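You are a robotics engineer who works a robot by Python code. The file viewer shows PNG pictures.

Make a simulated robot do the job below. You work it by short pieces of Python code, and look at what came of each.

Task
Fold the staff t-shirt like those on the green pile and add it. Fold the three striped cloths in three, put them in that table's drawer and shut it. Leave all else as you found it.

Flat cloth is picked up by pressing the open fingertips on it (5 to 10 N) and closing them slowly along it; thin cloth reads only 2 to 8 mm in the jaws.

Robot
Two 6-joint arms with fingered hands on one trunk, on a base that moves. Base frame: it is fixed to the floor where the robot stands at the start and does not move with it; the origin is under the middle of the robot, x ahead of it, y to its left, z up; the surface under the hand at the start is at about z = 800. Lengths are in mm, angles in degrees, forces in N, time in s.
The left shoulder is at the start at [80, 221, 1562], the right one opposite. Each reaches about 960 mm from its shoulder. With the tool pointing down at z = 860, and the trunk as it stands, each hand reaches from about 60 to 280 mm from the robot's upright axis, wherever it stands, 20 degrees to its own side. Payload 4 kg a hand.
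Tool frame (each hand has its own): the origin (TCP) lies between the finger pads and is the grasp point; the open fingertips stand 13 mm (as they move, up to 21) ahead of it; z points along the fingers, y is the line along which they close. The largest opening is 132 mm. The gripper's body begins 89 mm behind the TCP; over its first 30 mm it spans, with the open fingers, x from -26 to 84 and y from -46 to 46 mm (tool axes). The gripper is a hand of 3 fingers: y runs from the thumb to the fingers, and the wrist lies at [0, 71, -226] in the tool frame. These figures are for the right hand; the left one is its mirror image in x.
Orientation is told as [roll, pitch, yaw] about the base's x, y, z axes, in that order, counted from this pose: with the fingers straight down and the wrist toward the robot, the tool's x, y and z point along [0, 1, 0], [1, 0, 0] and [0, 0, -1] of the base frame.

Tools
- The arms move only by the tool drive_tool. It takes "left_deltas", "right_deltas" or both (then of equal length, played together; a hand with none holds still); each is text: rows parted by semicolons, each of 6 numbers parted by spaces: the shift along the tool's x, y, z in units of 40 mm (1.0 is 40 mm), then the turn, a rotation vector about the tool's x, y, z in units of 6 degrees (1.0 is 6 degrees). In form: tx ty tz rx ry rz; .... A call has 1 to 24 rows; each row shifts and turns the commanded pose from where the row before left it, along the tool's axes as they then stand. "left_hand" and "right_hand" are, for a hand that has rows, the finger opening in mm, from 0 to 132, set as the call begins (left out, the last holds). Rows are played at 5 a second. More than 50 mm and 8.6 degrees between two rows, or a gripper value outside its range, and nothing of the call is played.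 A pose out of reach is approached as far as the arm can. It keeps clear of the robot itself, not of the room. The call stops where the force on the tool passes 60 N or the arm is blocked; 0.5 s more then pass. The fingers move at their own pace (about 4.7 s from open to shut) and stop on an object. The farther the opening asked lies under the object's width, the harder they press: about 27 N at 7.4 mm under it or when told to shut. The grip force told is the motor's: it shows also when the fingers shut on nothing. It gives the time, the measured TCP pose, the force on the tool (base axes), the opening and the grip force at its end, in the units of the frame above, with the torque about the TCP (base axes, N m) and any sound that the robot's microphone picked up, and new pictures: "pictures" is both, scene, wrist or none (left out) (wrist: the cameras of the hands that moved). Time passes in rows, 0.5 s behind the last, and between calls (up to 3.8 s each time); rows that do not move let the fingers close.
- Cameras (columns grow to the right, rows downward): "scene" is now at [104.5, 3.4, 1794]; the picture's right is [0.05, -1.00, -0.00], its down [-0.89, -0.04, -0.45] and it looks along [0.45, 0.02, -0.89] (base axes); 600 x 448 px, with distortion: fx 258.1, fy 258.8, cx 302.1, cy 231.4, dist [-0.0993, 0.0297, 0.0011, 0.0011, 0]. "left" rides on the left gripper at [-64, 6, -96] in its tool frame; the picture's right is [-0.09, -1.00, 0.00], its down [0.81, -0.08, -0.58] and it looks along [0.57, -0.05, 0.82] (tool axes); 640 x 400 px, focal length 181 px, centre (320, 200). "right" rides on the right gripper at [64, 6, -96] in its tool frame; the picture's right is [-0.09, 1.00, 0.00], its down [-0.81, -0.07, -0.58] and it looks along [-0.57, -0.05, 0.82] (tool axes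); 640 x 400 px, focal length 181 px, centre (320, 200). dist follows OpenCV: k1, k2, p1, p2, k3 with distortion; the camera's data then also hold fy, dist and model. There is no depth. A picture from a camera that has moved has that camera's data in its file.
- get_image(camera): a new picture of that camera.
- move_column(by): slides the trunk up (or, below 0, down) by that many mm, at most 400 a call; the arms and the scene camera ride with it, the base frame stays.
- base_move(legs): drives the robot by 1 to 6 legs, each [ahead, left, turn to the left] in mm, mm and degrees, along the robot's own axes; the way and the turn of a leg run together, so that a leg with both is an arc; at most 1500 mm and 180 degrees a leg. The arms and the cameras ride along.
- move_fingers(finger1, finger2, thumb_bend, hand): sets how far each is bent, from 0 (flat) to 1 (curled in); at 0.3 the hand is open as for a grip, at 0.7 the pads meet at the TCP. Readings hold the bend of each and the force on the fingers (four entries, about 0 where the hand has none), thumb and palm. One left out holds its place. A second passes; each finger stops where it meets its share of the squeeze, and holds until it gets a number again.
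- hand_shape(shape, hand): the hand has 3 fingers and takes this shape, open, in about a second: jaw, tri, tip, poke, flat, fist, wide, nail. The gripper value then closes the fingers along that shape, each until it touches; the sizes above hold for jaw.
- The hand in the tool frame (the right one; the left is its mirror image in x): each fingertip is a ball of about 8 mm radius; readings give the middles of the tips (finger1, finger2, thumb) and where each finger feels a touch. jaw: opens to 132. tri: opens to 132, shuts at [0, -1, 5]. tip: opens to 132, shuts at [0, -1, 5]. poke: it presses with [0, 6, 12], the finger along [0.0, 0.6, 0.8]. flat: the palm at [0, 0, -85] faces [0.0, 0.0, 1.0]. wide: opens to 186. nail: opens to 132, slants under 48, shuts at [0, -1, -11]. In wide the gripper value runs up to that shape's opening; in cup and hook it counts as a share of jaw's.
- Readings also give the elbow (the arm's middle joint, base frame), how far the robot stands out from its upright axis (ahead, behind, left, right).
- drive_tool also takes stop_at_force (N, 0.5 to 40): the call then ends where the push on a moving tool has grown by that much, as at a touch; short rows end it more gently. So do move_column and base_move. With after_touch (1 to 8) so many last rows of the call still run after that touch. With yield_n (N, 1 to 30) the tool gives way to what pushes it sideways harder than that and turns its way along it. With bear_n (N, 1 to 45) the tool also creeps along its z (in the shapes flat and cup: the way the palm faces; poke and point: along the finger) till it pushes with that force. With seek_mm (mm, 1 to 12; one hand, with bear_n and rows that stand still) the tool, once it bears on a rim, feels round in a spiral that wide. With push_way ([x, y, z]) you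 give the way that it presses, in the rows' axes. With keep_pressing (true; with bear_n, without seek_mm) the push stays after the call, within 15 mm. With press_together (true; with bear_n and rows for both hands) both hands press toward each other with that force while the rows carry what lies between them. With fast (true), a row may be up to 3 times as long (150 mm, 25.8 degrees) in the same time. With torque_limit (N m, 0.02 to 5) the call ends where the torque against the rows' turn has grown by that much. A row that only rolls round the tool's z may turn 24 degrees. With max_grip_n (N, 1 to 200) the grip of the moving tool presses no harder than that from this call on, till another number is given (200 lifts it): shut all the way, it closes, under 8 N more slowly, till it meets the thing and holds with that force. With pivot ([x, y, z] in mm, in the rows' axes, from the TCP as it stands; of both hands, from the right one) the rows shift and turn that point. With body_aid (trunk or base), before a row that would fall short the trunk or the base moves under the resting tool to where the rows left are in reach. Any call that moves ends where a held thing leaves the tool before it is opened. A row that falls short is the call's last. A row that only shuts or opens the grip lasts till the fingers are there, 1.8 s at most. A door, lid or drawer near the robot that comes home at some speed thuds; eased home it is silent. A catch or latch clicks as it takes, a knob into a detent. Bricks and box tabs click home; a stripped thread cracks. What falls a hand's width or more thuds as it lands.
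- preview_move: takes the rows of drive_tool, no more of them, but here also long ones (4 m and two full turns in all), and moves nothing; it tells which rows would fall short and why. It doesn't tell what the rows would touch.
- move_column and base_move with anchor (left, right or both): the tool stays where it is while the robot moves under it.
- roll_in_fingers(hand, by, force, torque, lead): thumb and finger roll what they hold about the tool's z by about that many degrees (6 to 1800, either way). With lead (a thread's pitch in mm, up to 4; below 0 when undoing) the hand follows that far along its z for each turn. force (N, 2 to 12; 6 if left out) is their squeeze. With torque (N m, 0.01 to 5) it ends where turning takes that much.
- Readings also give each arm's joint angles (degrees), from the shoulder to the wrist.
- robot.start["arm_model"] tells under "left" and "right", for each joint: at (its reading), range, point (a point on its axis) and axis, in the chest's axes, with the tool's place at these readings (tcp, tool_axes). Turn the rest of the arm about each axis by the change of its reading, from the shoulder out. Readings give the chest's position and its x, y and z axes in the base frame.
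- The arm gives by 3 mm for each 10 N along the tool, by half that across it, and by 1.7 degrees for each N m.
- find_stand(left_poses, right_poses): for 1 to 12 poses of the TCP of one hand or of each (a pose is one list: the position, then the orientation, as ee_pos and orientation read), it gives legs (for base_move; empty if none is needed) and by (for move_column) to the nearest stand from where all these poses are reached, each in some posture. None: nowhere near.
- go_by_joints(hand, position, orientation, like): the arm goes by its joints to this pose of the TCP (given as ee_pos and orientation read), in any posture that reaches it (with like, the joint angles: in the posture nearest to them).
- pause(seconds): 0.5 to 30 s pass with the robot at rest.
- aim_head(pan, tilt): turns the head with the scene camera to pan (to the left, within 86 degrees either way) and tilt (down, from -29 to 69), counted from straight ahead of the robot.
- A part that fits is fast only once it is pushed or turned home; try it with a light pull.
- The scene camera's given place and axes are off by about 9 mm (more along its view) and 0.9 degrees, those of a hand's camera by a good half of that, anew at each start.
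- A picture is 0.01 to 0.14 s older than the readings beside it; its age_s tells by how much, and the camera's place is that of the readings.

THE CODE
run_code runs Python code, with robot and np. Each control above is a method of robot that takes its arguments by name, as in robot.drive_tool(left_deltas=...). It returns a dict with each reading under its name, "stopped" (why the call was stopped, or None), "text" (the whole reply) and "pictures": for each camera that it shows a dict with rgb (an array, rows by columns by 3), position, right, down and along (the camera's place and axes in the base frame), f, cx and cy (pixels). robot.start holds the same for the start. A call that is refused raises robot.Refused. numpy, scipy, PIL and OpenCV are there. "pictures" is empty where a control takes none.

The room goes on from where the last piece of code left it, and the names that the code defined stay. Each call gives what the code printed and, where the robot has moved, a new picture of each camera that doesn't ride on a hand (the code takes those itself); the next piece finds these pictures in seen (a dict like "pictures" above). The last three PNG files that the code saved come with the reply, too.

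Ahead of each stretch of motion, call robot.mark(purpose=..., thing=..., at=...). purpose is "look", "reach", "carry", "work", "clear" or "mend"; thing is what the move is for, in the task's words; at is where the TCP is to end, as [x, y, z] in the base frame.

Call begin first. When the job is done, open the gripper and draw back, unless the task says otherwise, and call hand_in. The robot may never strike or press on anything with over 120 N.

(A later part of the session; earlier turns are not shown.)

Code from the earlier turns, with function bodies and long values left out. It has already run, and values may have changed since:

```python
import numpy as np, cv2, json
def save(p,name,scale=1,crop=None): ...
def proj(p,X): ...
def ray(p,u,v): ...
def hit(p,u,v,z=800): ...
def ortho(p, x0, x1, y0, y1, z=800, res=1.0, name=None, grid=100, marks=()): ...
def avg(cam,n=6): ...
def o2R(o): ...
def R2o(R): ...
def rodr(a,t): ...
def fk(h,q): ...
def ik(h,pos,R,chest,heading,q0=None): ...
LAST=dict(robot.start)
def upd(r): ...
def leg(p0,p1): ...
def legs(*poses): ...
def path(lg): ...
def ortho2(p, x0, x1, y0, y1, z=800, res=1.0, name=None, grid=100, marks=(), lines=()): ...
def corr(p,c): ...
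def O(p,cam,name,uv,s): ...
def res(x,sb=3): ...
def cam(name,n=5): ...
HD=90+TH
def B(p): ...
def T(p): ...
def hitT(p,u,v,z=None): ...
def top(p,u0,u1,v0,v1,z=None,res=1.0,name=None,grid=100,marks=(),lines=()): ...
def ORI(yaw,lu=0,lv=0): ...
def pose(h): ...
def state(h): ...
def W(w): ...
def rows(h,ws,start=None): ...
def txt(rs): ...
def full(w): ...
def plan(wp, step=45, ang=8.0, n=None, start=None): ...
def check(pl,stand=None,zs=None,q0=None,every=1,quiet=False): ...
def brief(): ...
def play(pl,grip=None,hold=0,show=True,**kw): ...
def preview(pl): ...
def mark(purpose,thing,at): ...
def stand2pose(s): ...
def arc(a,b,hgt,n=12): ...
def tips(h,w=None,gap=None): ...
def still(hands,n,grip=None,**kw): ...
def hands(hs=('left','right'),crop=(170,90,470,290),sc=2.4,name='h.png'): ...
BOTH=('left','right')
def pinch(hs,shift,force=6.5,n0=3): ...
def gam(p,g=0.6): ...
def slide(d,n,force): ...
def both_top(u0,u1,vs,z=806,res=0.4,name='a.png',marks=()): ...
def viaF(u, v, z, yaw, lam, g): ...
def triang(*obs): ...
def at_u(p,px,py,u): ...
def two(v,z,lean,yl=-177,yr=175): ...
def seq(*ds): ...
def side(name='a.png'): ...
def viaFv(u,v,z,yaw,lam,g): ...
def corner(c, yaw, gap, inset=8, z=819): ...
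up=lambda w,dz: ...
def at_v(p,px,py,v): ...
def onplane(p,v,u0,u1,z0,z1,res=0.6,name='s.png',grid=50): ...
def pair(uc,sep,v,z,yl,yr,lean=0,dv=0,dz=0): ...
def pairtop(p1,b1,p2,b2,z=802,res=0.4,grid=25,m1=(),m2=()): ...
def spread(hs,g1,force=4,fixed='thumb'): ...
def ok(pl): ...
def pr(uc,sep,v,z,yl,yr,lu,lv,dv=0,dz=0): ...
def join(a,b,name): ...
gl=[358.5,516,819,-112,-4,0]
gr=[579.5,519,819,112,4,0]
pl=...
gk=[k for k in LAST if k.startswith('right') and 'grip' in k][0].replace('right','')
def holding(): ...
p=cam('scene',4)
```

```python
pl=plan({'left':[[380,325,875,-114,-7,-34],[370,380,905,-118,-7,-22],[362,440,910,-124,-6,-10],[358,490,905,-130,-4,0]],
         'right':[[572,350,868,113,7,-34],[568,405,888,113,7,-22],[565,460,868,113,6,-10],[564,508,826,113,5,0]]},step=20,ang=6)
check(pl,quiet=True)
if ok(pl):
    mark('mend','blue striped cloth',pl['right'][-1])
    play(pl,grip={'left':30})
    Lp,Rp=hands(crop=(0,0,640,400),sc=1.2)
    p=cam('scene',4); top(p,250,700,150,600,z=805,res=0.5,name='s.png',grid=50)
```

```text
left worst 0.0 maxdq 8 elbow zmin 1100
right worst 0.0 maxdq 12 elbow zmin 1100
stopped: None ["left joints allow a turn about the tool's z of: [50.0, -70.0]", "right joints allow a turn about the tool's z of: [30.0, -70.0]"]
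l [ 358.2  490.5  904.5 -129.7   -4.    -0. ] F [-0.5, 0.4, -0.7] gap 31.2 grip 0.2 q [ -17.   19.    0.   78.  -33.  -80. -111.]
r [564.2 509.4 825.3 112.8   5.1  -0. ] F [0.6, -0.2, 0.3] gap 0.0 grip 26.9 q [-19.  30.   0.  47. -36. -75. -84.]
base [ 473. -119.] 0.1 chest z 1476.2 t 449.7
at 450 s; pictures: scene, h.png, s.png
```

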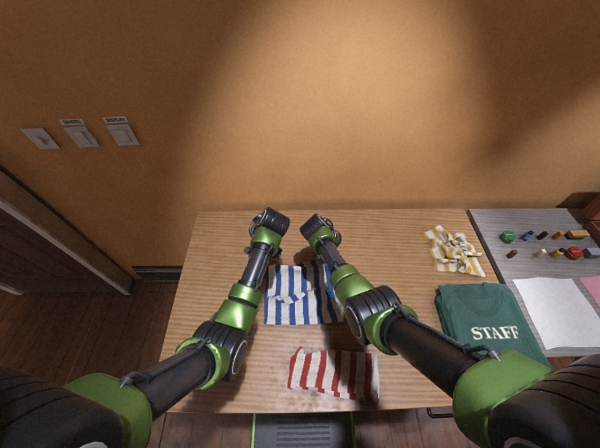

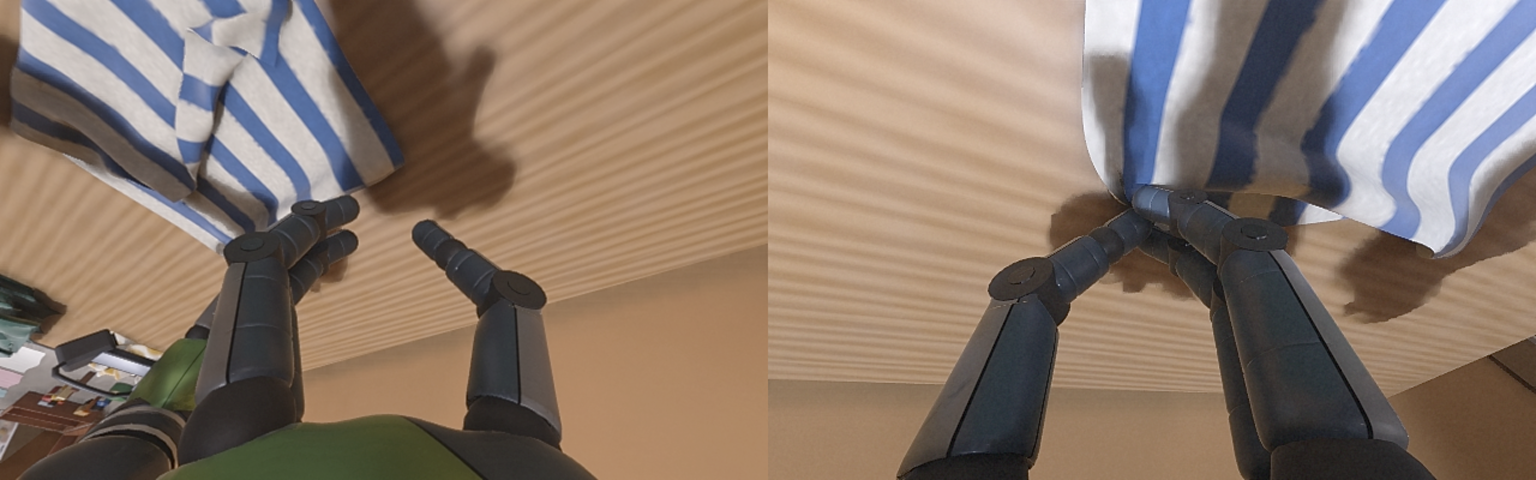

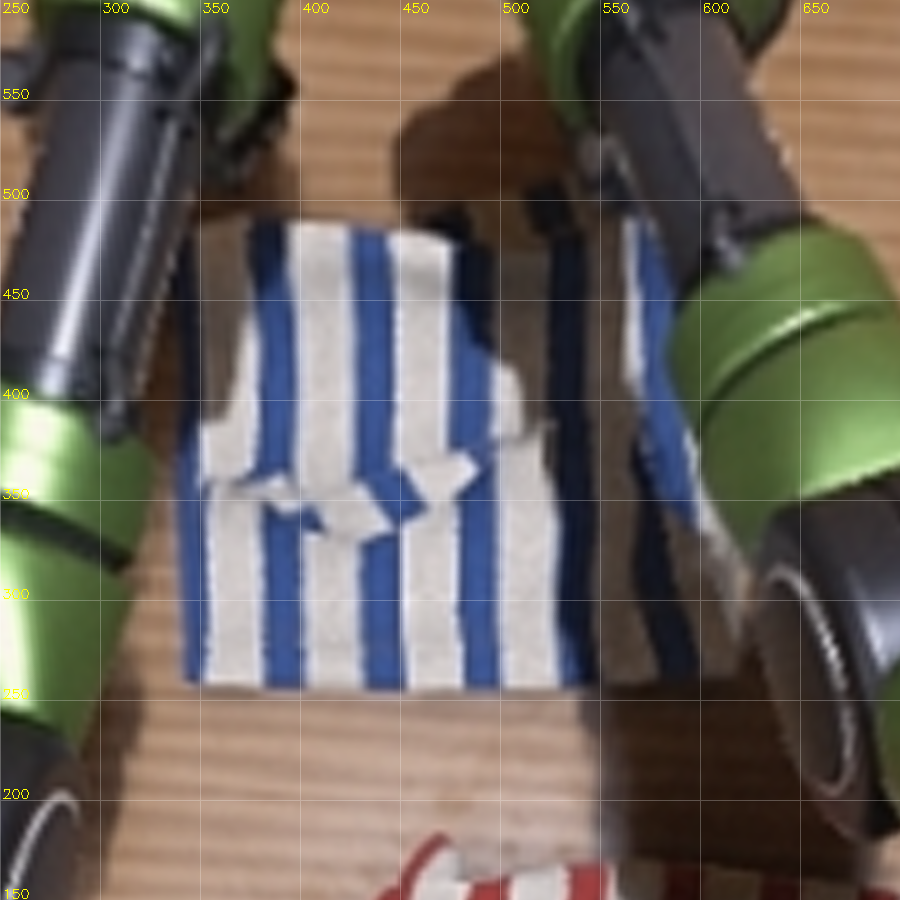

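```python
mark('clear','blue striped cloth',[590,490,960])
still(['right'],5,grip=30)
pl=plan({'left':[[358,492,925,-132,-3,0],[355,495,965,-140,0,0]],'right':[[566,510,865,115,5,0],[590,495,965,140,0,0]]},step=36)
play(pl)
p=cam('scene',6)
top(p,950,1280,380,720,z=805,res=0.4,name='a.png',grid=50)
top(p,250,700,150,600,z=803,res=0.6,name='s.png',grid=50)
for st,zs in [((880,-30,-20),1416),((880,-30,-20),1446),((925,-30,0),1351),((900,-30,-12),1400)]:
    print(st,zs); check({'left':[[1035,622,815,-125,0,0]],'right':[[1185,605,815,135,0,0]]},stand=st,zs=zs)
```

```text
stopped: None ['left_mean force: [0.02, -0.09, -0.37]', 'right_mean force: [0.54, 0.02, 0.45]']
stopped: None ["left joints allow a turn about the tool's z of: [40.0, -60.0]", "right joints allow a turn about the tool's z of: [60.0, -40.0]"]
l [ 354.8  495.3  964.5 -139.8   -0.     0.4] F [0.1, 0.3, -1.0] gap 31.2 grip 0.1 q [ -17.   20.    0.   86.  -33.  -83. -125.]
r [589.8 494.8 965.3 140.   -0.3   0.1] F [-0.1, 0.4, -0.1] gap 31.2 grip 0.1 q [ -18.   19.    0.   86.  -33.  -83. -125.]
base [ 473. -119.] 0.1 chest z 1476.2 t 454.1
(880, -30, -20) 1416
l [1035  622  815 -125    0    0] [-21.  44.   0.  30. -40. -81. -75.] e0 elbow [ 887.  340. 1174.]
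left worst 0.0 maxdq 57 elbow zmin 1174
r [1185  605  815  135    0    0] [ -18.   37.    0.   42.  -33.  -53. -123.] e0 elbow [1124.  226. 1140.]
right worst 0.0 maxdq 44 elbow zmin 1140
(880, -30, -20) 1446
l [1035  622  815 -125    0    0] [-20.  50.   0.  12. -42. -71. -67.] e6 elbow [ 902.  359. 1236.]
left worst 5.6 maxdq 74 elbow zmin 1236
r [1185  605  815  135    0    0] [ -18.   41.    0.   30.  -38.  -46. -116.] e0 elbow [1124.  245. 1189.]
right worst 0.0 maxdq 57 elbow zmin 1189
(925, -30, 0) 1351
l [1035  622  815 -125    0    0] [-36.  59.   0.  12. -41. -75. -76.] e5 elbow [ 905.  325. 1190.]
left worst 4.8 maxdq 74 elbow zmin 1190
r [1185  605  815  135    0    0] [  -1.   20.    0.   82.  -29.  -73. -132.] e0 elbow [1142.  212. 1011.]
right worst 0.0 maxdq 16 elbow zmin 1011
(900, -30, -12) 1400
l [1035  622  815 -125    0    0] [-27.  54.   0.  12. -42. -74. -72.] e0 elbow [ 906.  349. 1212.]
left worst 0.4 maxdq 74 elbow zmin 1212
r [1185  605  815  135    0    0] [ -12.   28.    0.   60.  -31.  -61. -127.] e0 elbow [1134.  214. 1089.]
right worst 0.0 maxdq 27 elbow zmin 1089
at 454 s; pictures: scene, a.png, s.png
```

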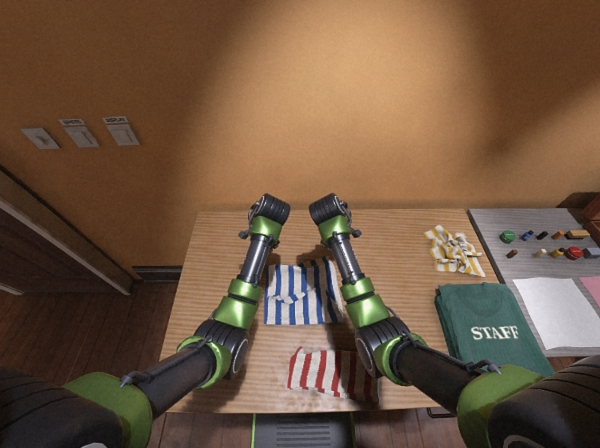

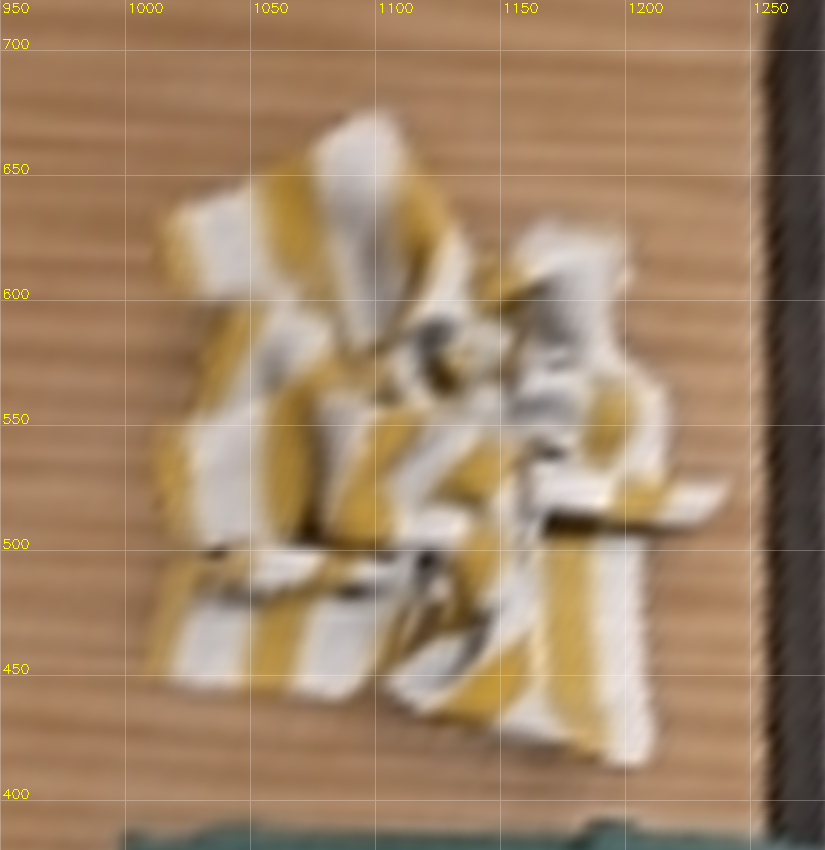

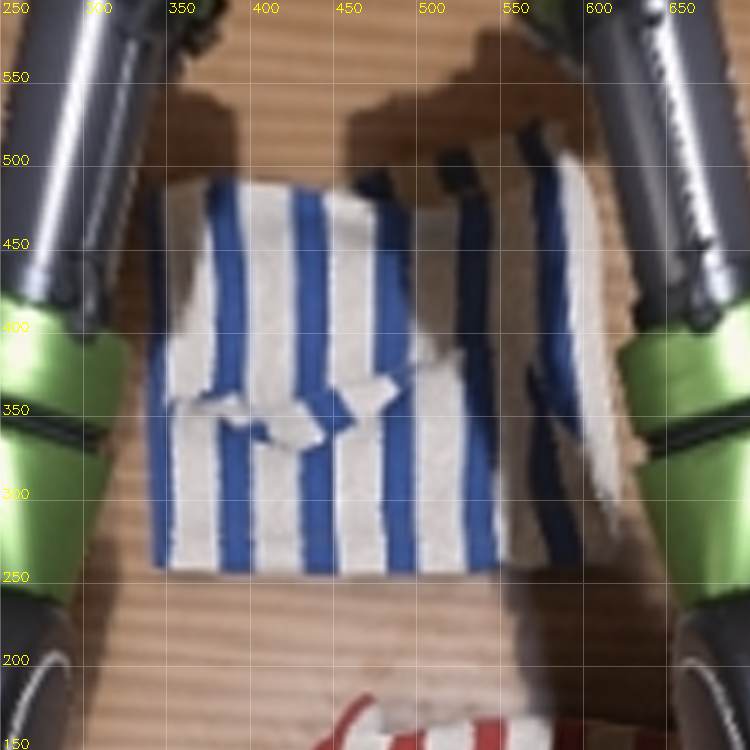

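```python
st=(885,-55,-15)
check({'left':[[1037,462,815,-97,0,0],[1054,462,815,-97,0,0],[1054,462,825,-100,-35,0]],'right':[[1181,434,815,97,0,0],[1164,434,815,97,0,0]]},stand=st)
lg=legs(stand2pose(st)); print(lg)
mark('reach','yellow striped cloth',[1157,508,965])
r=upd(robot.base_move(legs=lg)); print(r['stopped']); brief()
Lp,Rp=hands(crop=(0,0,640,400),sc=1.2)
p=cam('scene',5)
top(p,950,1280,340,720,z=805,res=0.4,name='s.png',grid=50)
```

```text
l [1037  462  815  -97    0    0] [-33.  36.   0.  34. -29. -97. -45.] e0 elbow [ 879.  248. 1196.]
l [1054  462  815  -97    0    0] [-34.  42.   0.  22. -28. -93. -42.] e0 elbow [ 905.  263. 1225.]
l [1054  462  825 -100  -35    0] [-23.  15.   0.  69.  -8. -82. -59.] e0 elbow [ 775.  185. 1124.]
left worst 0.0 maxdq 80 elbow zmin 1124
r [1181  434  815   97    0    0] [-16.  14.   0.  69. -40. -81. -90.] e0 elbow [1117.   91. 1121.]
r [1164  434  815   97    0    0] [-18.  14.   0.  69. -40. -82. -88.] e0 elbow [1112.   91. 1122.]
right worst 0.0 maxdq 35 elbow zmin 1121
[[117.6, -401.1, -15.1]]
None
l [ 924.4  570.4  964.8 -154.5    0.1    0.4] F [-0.9, 0.2, -0.3] gap 31.2 grip 0.0 q [ -17.   20.    0.   86.  -33.  -83. -125.]
r [1151.4  510.4  965.7  125.2   -0.3    0.1] F [1.0, 0.0, 0.2] gap 31.2 grip 0.0 q [ -18.   20.    0.   86.  -33.  -83. -125.]
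base [879. -53.] -14.7 chest z 1476.2 t 457.5
at 457 s; pictures: scene, h.png, s.png
```

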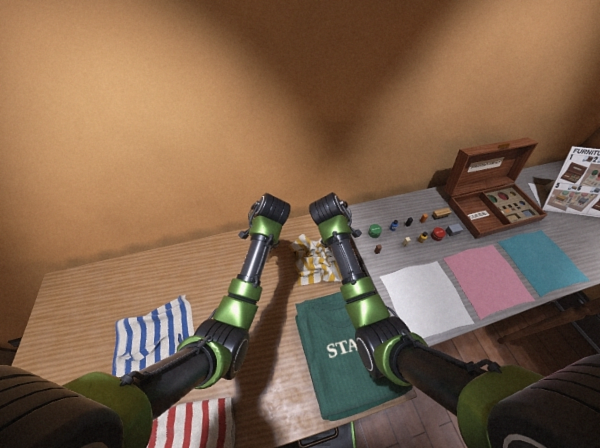

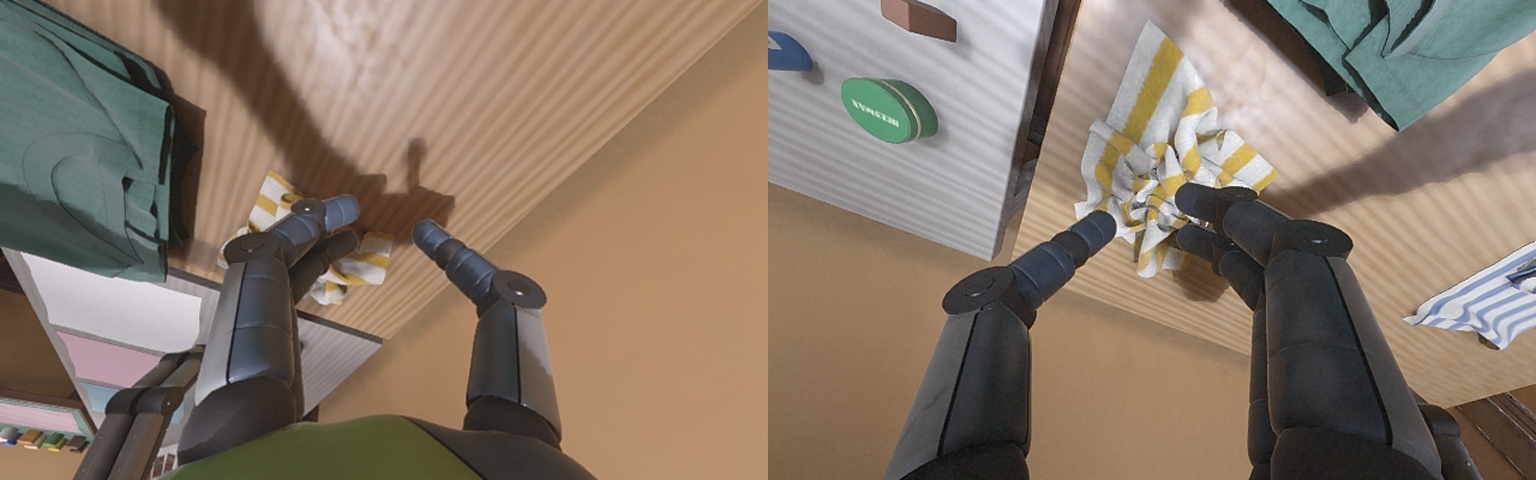

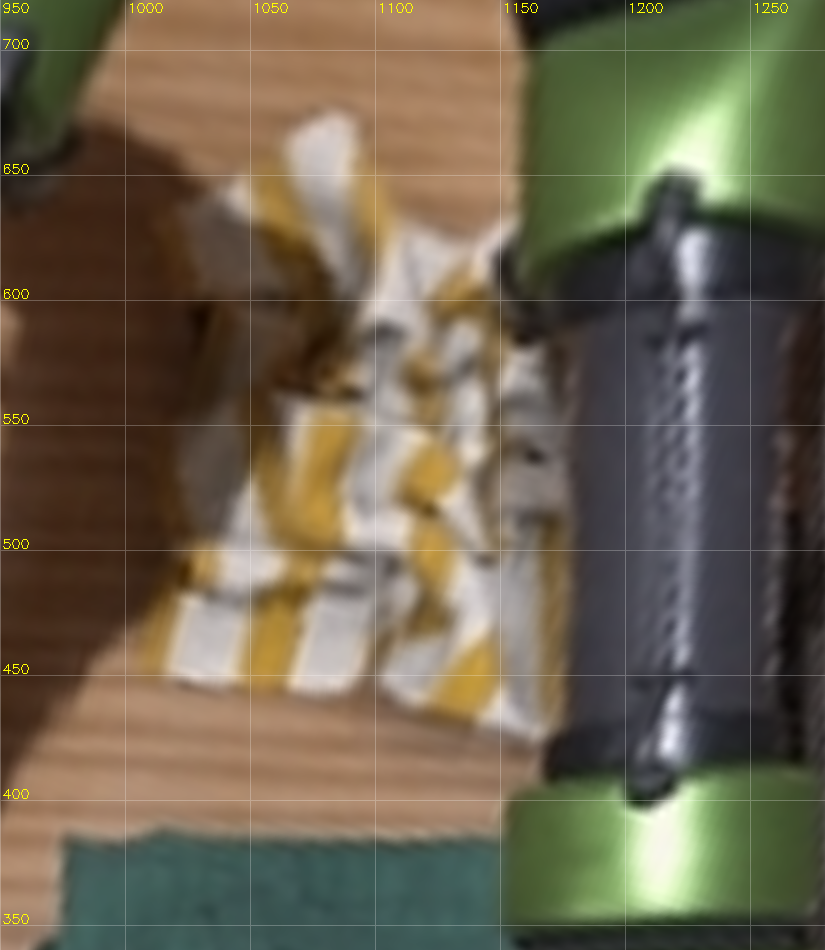

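```python
top(Rp,980,1260,380,690,z=802,res=0.28,name='a.png',grid=20)
top(Lp,980,1140,400,680,z=802,res=0.28,name='b.png',grid=20)
save(gam(Rp,0.8),'r.png',5,crop=(240,0,440,240))
```

```text
at 457 s; pictures: a.png, b.png, r.png
```

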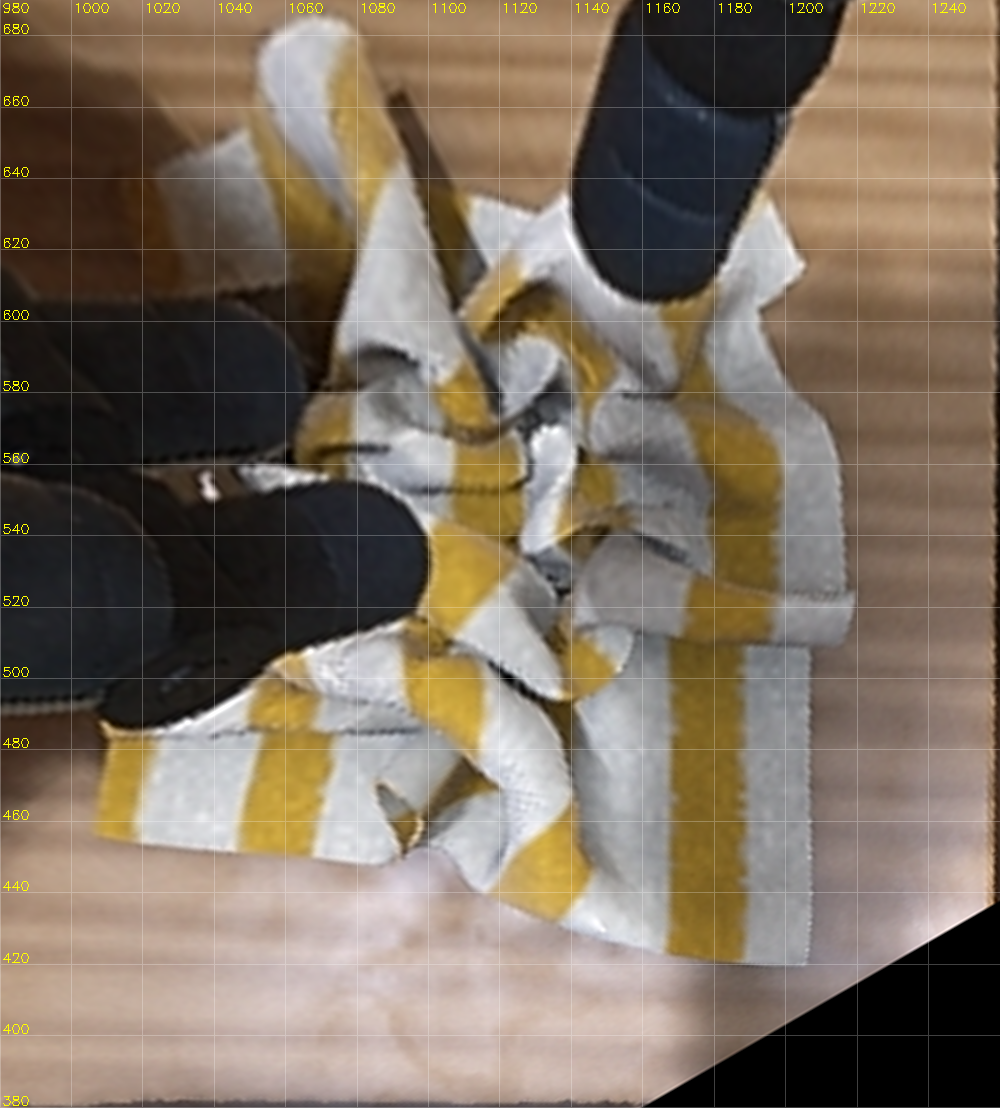

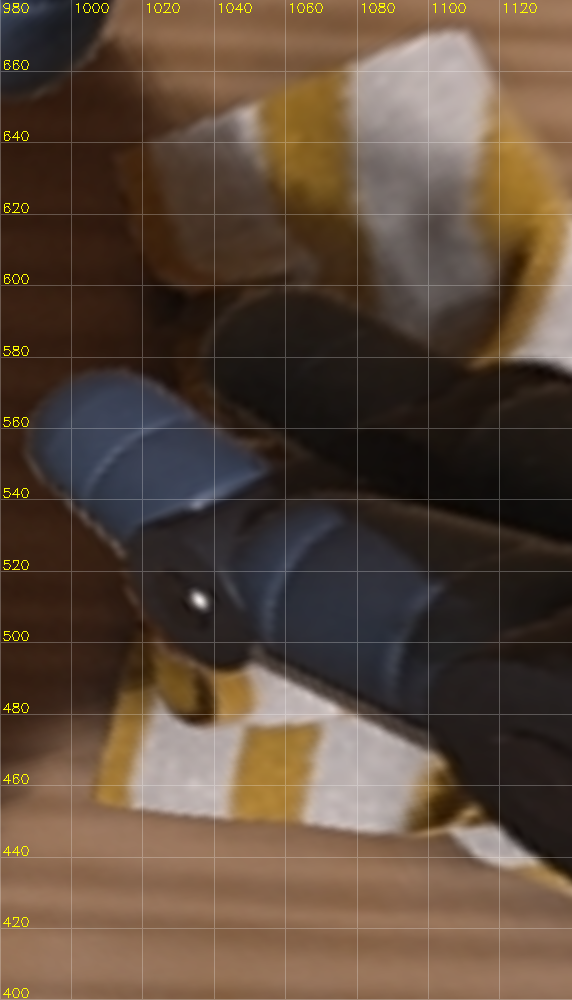

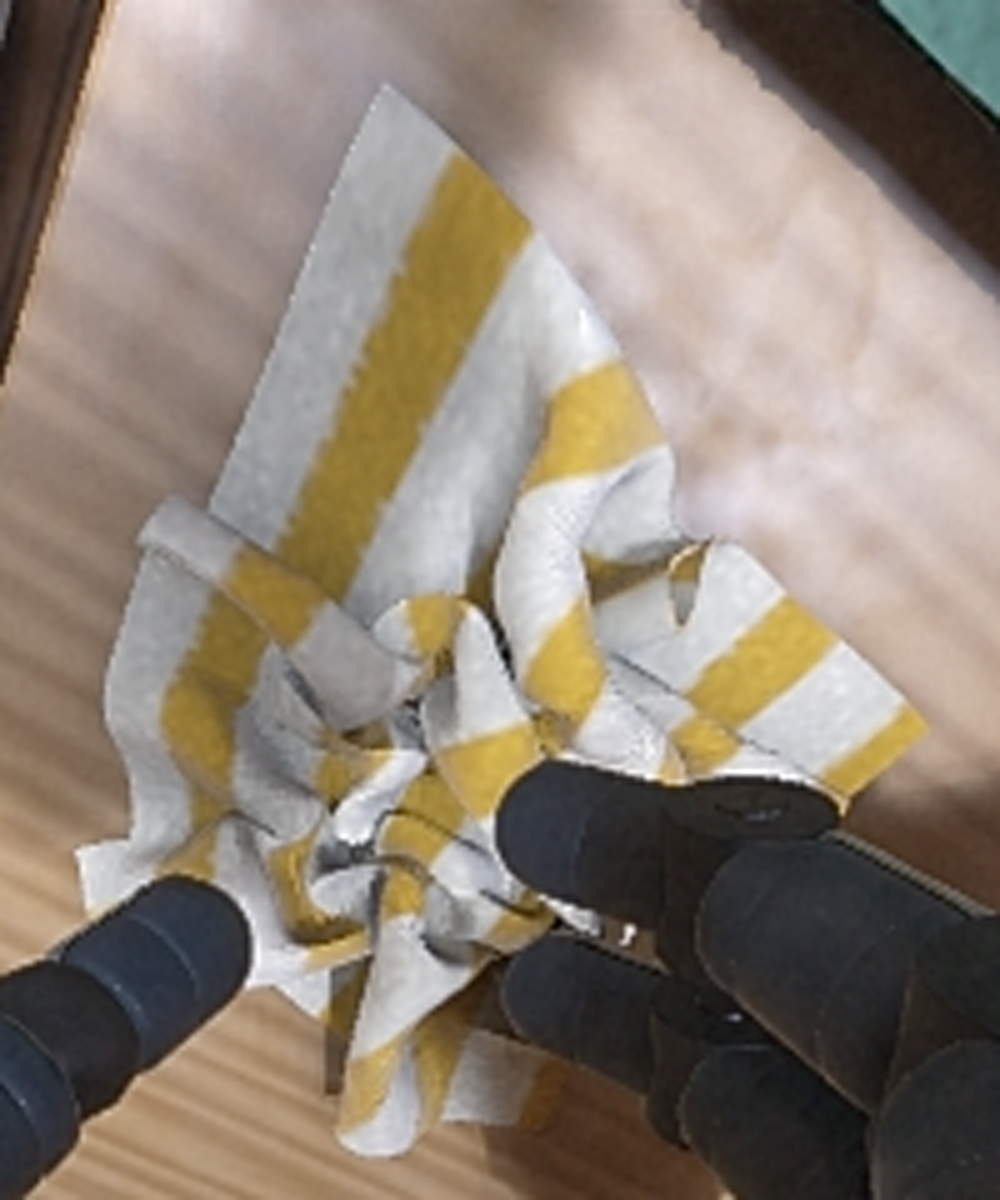

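```python
gl=[1037,462.5,819,-97,-3,0]
pl=plan({'left':[[985,510,925,-122,-2,0],[1032,466,868,-100,-3,0],up(gl,20)],'right':[[1175,475,945,114,14,0],[1188,445,905,102,24,0],[1190,440,890,100,26,0]]},step=30)
check(pl,every=3); print(tips('left',gl,28).round(1))
if ok(pl):
    mark('reach','yellow striped cloth',gl)
    play(pl,grip={'left':28,'right':28})
    Lp,Rp=hands()
    top(Lp,990,1130,420,530,z=802,res=0.16,name='a.png',grid=20,marks=[tuple(t[:2]) for t in tips('left',gl,28)])
    top(Rp,990,1230,390,530,z=802,res=0.2,name='b.png',grid=20,marks=[tuple(t[:2]) for t in tips('left',gl,28)])
```

```text
l [ 937.  558.  960. -147.   -0.    0.] [ -20.   20.    0.   84.  -36.  -87. -117.] e0 elbow [ 782.  217. 1138.]
l [ 977.  518.  932. -126.   -2.    0.] [-26.  22.   0.  76. -39. -99. -91.] e0 elbow [ 804.  215. 1144.]
l [1022.  475.  888. -105.   -3.    0.] [ -31.   26.    0.   63.  -33. -107.  -64.] e0 elbow [ 833.  219. 1158.]
l [1037.  462.  839.  -97.   -3.    0.] [ -33.   31.    0.   47.  -28. -102.  -50.] e0 elbow [ 855.  233. 1175.]
left worst 0.0 maxdq 9 elbow zmin 1138
r [1157.  503.  964.  123.    3.    0.] [ -15.   19.    0.   87.  -30.  -83. -125.] e0 elbow [1114.  126. 1135.]
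r [1172.  480.  949.  116.   12.    0.] [ -10.   16.    0.   89.  -22.  -86. -121.] e0 elbow [1128.  111. 1128.]
r [1185.  452.  918.  105.   22.    0.] [  -4.   15.    0.   86.  -15.  -88. -115.] e0 elbow [1140.   97. 1124.]
r [1190.  440.  890.  100.   26.    0.] [  -1.   14.    0.   82.  -12.  -87. -112.] e0 elbow [1146.   93. 1123.]
right worst 0.0 maxdq 3 elbow zmin 1123
[[1060.5  471.7  815.5]
 [1057.6  447.9  815.4]
 [1014.9  465.2  814.1]]
stopped: None ["left joints allow a turn about the tool's z of: [120.0, -230.0]", "right joints allow a turn about the tool's z of: [50.0, -50.0]"]
l [1037.1  462.7  839.2  -97.2   -2.9   -0. ] F [-0.7, 0.7, -0.3] gap 27.1 grip 0.1 q [ -33.   30.    0.   49.  -28. -103.  -50.]
r [1190.5  439.8  889.4   99.9   26.     0. ] F [0.8, -0.6, 0.5] gap 25.9 grip 0.0 q [  -1.   14.    0.   83.  -12.  -87. -112.]
base [879. -53.] -14.7 chest z 1476.2 t 460.7
at 461 s; pictures: scene, h.png, a.png, b.png
```

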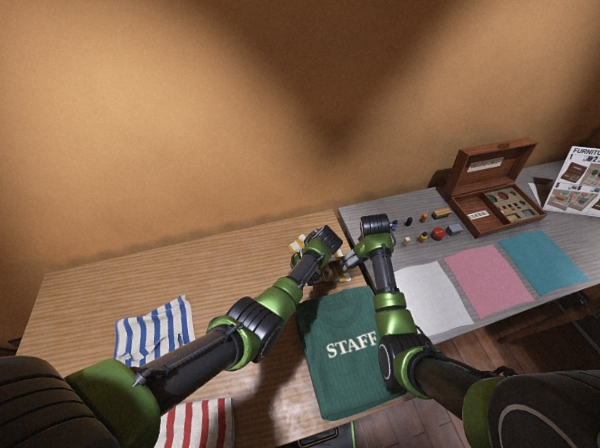

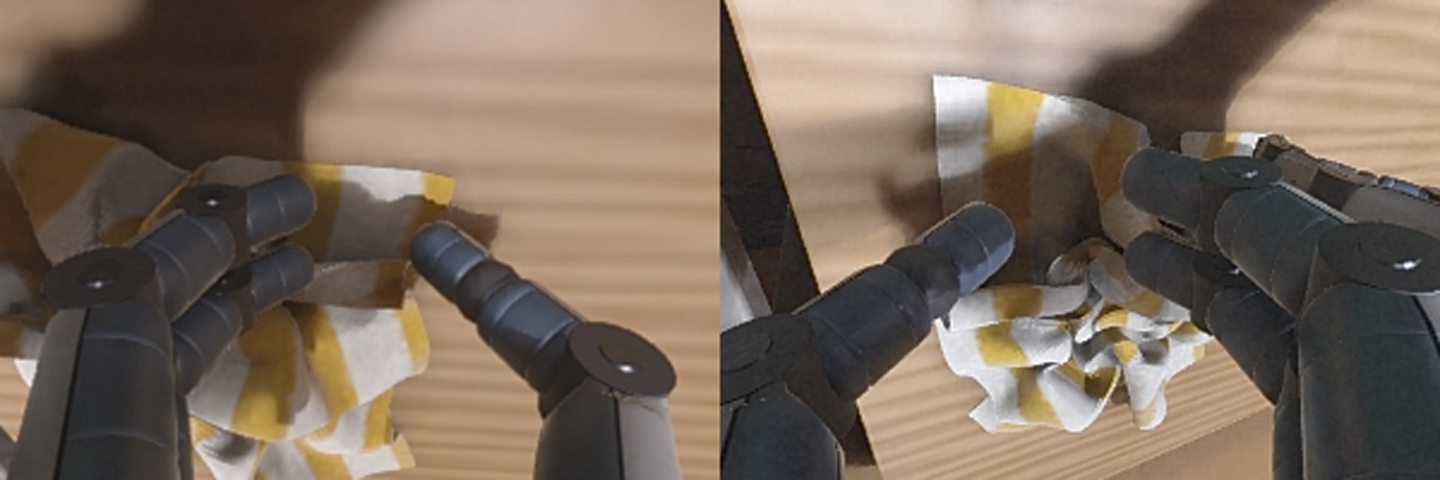

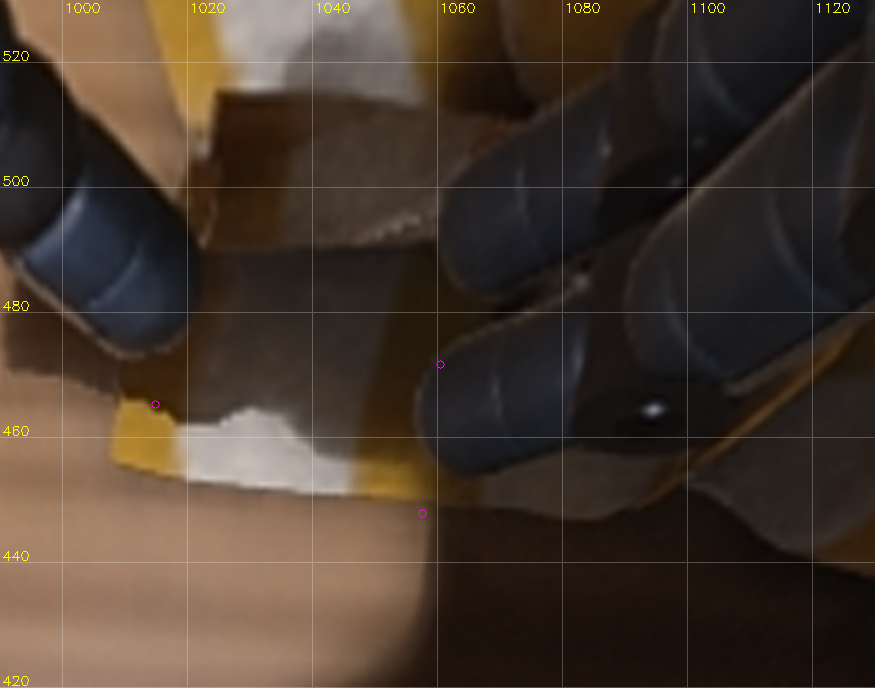

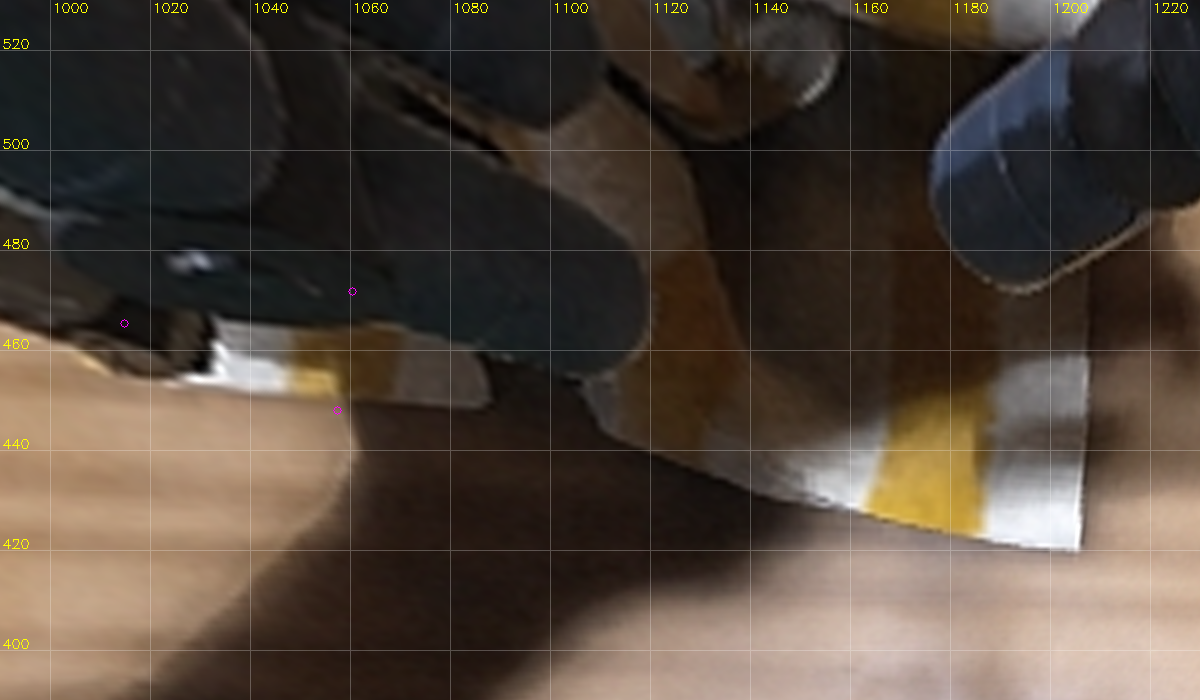

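```python
gl=[1039.5,465,819,-97,-2,0]
play(plan({'left':[gl]}),show=False)
mark('work','yellow striped cloth',[1043,465,815])
pinch(['left'],{'left':3},force=7,n0=5)
Lp,Rp=hands()
```

```text
stopped: None ["left joints allow a turn about the tool's z of: [120.0, -30.0]"]
stopped: None ['left_mean force: [-0.85, -0.53, 4.97]', 'right_mean force: [0.47, -0.45, 0.36]']
None
l [1042.5  465.2  814.3  -96.7   -1.9   -0.3] F [-2.3, 1.0, 7.7] gap 0.0 grip 26.5 q [-33.  36.   0.  35. -28. -97. -45.]
r [1189.7  440.1  889.7  100.    26.     0. ] F [0.5, -0.6, 0.4] gap 25.9 grip 0.0 q [  -1.   14.    0.   83.  -12.  -87. -112.]
base [879. -53.] -14.7 chest z 1476.2 t 466.1
[[-12.2, 1.4, 3.8], [11.2, 1.7, 4.9], [0.0, -8.1, 3.1]]
at 466 s; pictures: scene, h.png
```

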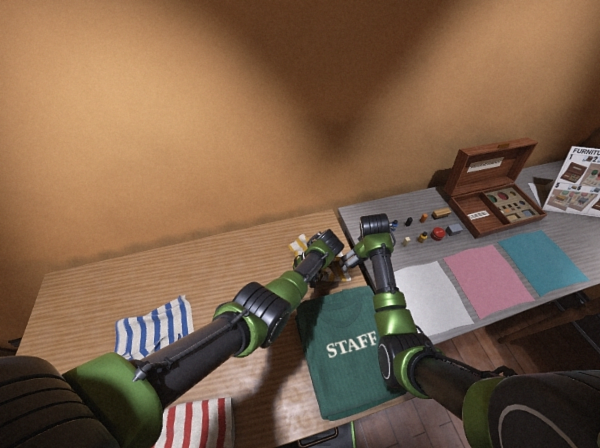

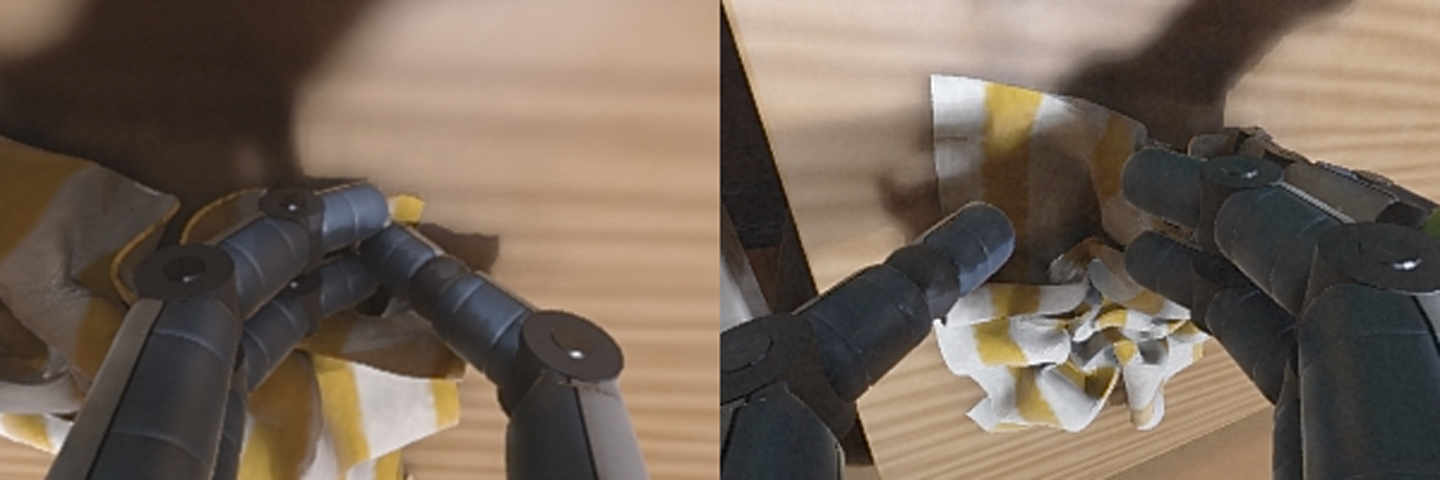

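```python
gr=[1175.5,440.5,819,84,2,0]
pl=plan({'left':[[1040,465,826,-99,-14,0],[1037,464,833,-102,-28,0],[1037,464,834,-102,-30,0]],'right':[[1187,440,882,96,21,0],[1180,440,862,89,9,0],up(gr,14)]},step=18,ang=6)
check(pl,every=3); print(tips('right',gr,28).round(1))
if ok(pl):
    mark('reach','yellow striped cloth',gr)
    play(pl)
    Lp,Rp=hands()
    top(Rp,1090,1230,400,510,z=802,res=0.16,name='a.png',grid=20,marks=[tuple(t[:2]) for t in tips('right',gr,27)])
```

```text
l [1041.  465.  820.  -98.   -7.   -0.] [-32.  30.   0.  46. -26. -97. -49.] e0 elbow [ 849.  232. 1172.]
l [1038.  464.  831. -101.  -23.    0.] [-26.  18.   0.  66. -17. -90. -58.] e0 elbow [ 791.  196. 1133.]
l [1037.  464.  834. -102.  -30.    0.] [-24.  15.   0.  71. -12. -86. -61.] e0 elbow [ 773.  184. 1125.]
left worst 0.0 maxdq 11 elbow zmin 1125
r [1189.  440.  887.   98.   24.    0.] [  -2.   14.    0.   82.  -14.  -87. -110.] e0 elbow [1144.   94. 1123.]
r [1183.  440.  872.   92.   14.    0.] [ -8.  14.   0.  79. -25. -89. -99.] e0 elbow [1132.   96. 1123.]
r [1176.  440.  833.   84.    2.    0.] [-15.  17.   0.  68. -38. -90. -82.] e0 elbow [1116.  110. 1128.]
right worst 0.0 maxdq 6 elbow zmin 1123
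[[1152.2  430.9  815.1]
 [1154.7  454.7  815. ]
 [1197.7  438.1  814.5]]
stopped: None ["left joints allow a turn about the tool's z of: [100.0, -250.0]", "right joints allow a turn about the tool's z of: [60.0, -80.0]"]
l [1037.   463.   831.8 -101.9  -30.1    0.2] F [0.1, 0.5, -0.7] gap 0.0 grip 27.1 q [-24.  14.   0.  72. -12. -86. -60.]
r [1175.3  441.3  832.9   84.2    2.1   -0.1] F [0.5, 0.2, 0.8] gap 25.9 grip 0.0 q [-15.  16.   0.  70. -38. -90. -82.]
base [879. -53.] -14.7 chest z 1476.2 t 468.5
at 469 s; pictures: scene, h.png, a.png
```

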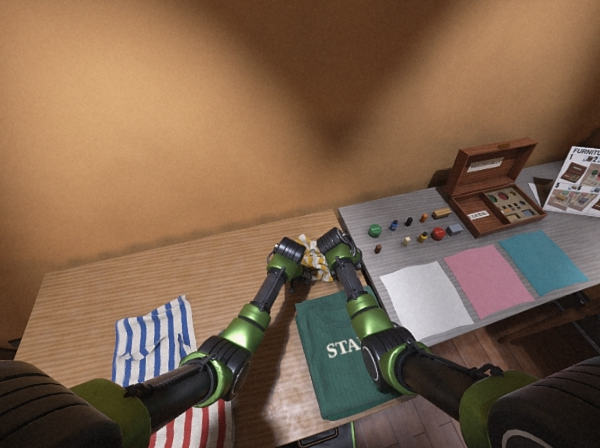

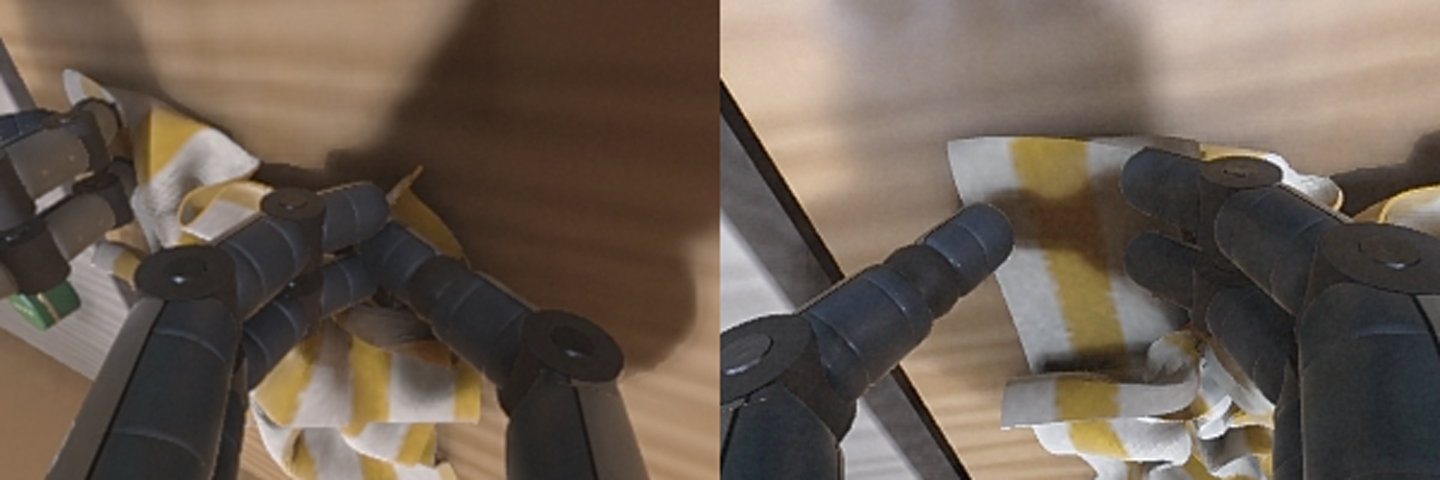

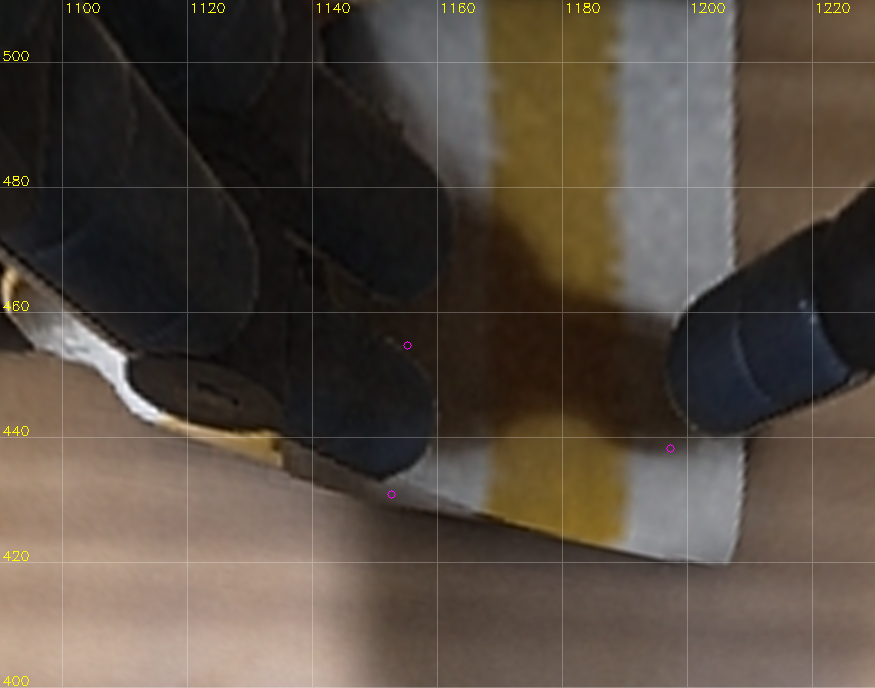

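```python
gr=[1176,444,819,84,1,0]
play(plan({'right':[gr]}),show=False)
mark('work','yellow striped cloth',[1173,444,815])
pinch(['right'],{'right':3},force=7,n0=5)
Lp,Rp=hands()
```

```text
stopped: None ["right joints allow a turn about the tool's z of: [260.0, -80.0]"]
stopped: None ['left_mean force: [-0.05, 0.57, -0.77]', 'right_mean force: [0.79, -1.1, 4.86]']
None
l [1037.   462.8  832.1 -101.9  -30.1    0.2] F [-0.1, 0.6, -0.7] gap 0.0 grip 27.4 q [-24.  15.   0.  72. -12. -86. -60.]
r [1173.8  445.   815.8   83.6    0.8   -0.1] F [2.6, -0.8, 7.4] gap 0.0 grip 26.9 q [-16.  18.   0.  64. -39. -88. -79.]
base [879. -53.] -14.7 chest z 1476.2 t 474.0
[[11.8, 5.4, 4.7], [-12.1, 3.4, 6.2], [0.0, -8.1, 3.8]]
at 474 s; pictures: scene, h.png
```

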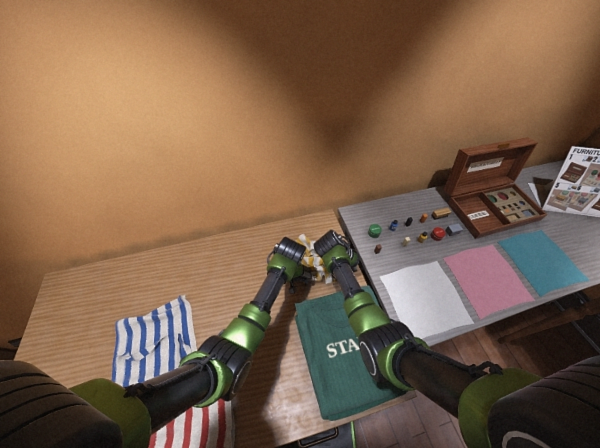

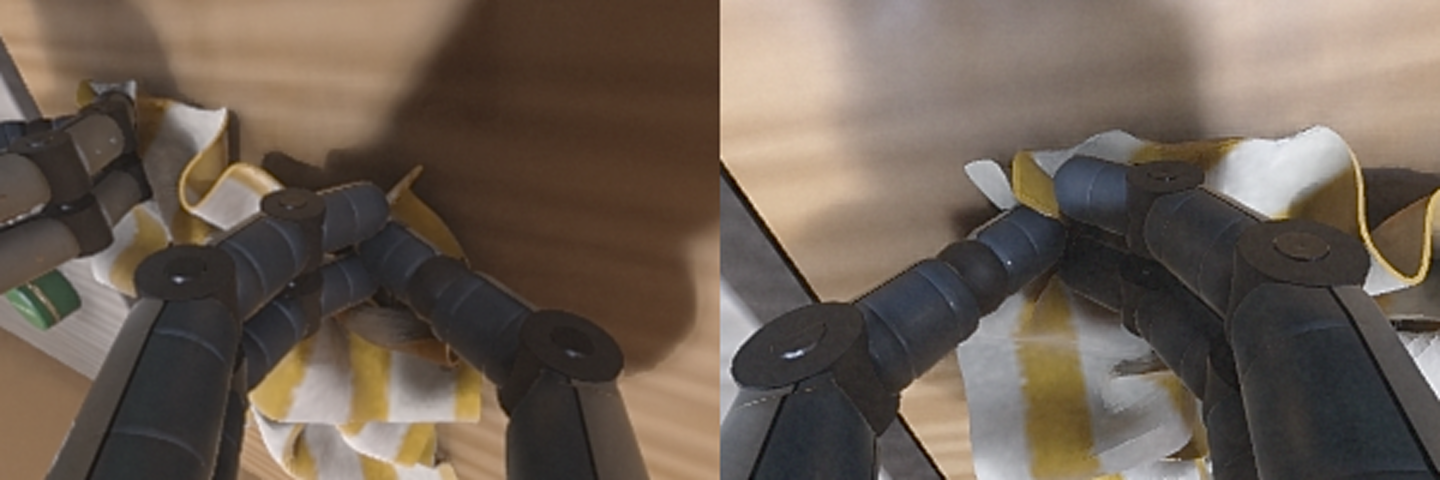

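```python
def standT():
    x,y,hd=LAST['robot x, y, heading']; t=T(np.array([x,y,0.])); return t[0],t[1],hd-HD
def relw(x,y,z,yaw,lx=0,ly=0):
    u,v,a=standT(); c,s=np.cos(np.radians(a)),np.sin(np.radians(a))
    return [u+c*x-s*y,v+s*x+c*y,z,yaw+a,c*lx-s*ly,s*lx+c*ly]
def relpair(xc,sep,y,z,yl,yr,lu,lv): return {'left':relw(xc-sep/2,y,z,yl,-lu,lv),'right':relw(xc+sep/2,y,z,yr,lu,lv)}
print(standT())
w1={'left':[1025,476,885,-106,-26,-4],'right':[1176,452,882,88,3,-4]}
pl=plan(seq(w1,relpair(45,168,565,1000,-105,110,12,-13),relpair(15,172,572,1140,-120,120,9,-19),relpair(0,172,575,1262,-128,128,7,-22)),step=30,ang=7)
check(pl,every=3); print(ok(pl)); print(np.linalg.norm(pl['left'][:,:3]-pl['right'][:,:3],axis=1).round())
```

```text
(np.float64(879.1808411100823), np.float64(-53.30720987791733), -14.699999999999989)
l [1033.  468.  854. -103.  -28.   -2.] [-24.  14.   0.  76. -15. -89. -61.] e0 elbow [ 770.  179. 1123.]
l [1010.  487.  929. -111.  -21.   -6.] [-25.  14.   0.  89. -26. -98. -71.] e0 elbow [ 770.  175. 1122.]
l [ 983.  504. 1008. -121.  -15.  -10.] [ -26.   15.    0.  100.  -35. -103.  -86.] e0 elbow [ 774.  180. 1124.]
l [ 964.  514. 1092. -130.  -14.  -14.] [ -25.   16.    0.  112.  -39. -104. -102.] e0 elbow [ 778.  187. 1127.]
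l [ 951.  520. 1176. -138.  -13.  -17.] [ -24.   21.    0.  120.  -42. -106. -116.] e0 elbow [ 795.  211. 1140.]
l [ 942.  525. 1262. -143.  -12.  -20.] [ -23.   30.    0.  124.  -44. -111. -129.] e0 elbow [ 824.  250. 1170.]
left worst 0.0 maxdq 5 elbow zmin 1121
r [1176.  448.  844.   86.    2.   -2.] [-15.  16.   0.  71. -38. -90. -83.] e0 elbow [1115.  108. 1127.]
r [1169.  455.  929.   91.    5.   -9.] [-14.  11.   0.  92. -34. -93. -93.] e0 elbow [1117.   78. 1117.]
r [1146.  461. 1008.   96.    8.  -16.] [-16.  10.   0. 106. -32. -96. -98.] e0 elbow [1114.   67. 1114.]
r [1130.  470. 1092.  102.    6.  -19.] [ -19.   13.    0.  115.  -37. -101. -106.] e0 elbow [1106.   91. 1121.]
r [1117.  477. 1176.  108.    3.  -22.] [ -22.   20.    0.  121.  -41. -106. -117.] e0 elbow [1094.  132. 1139.]
r [1108.  481. 1262.  113.    1.  -23.] [ -24.   30.    0.  124.  -45. -111. -129.] e0 elbow [1079.  183. 1171.]
right worst 0.0 maxdq 7 elbow zmin 1113
True
[145. 151. 157. 162. 165. 167. 169. 170. 171. 171. 172. 172. 172. 172. 172. 172.]
at 474 s; pictures: scene
```

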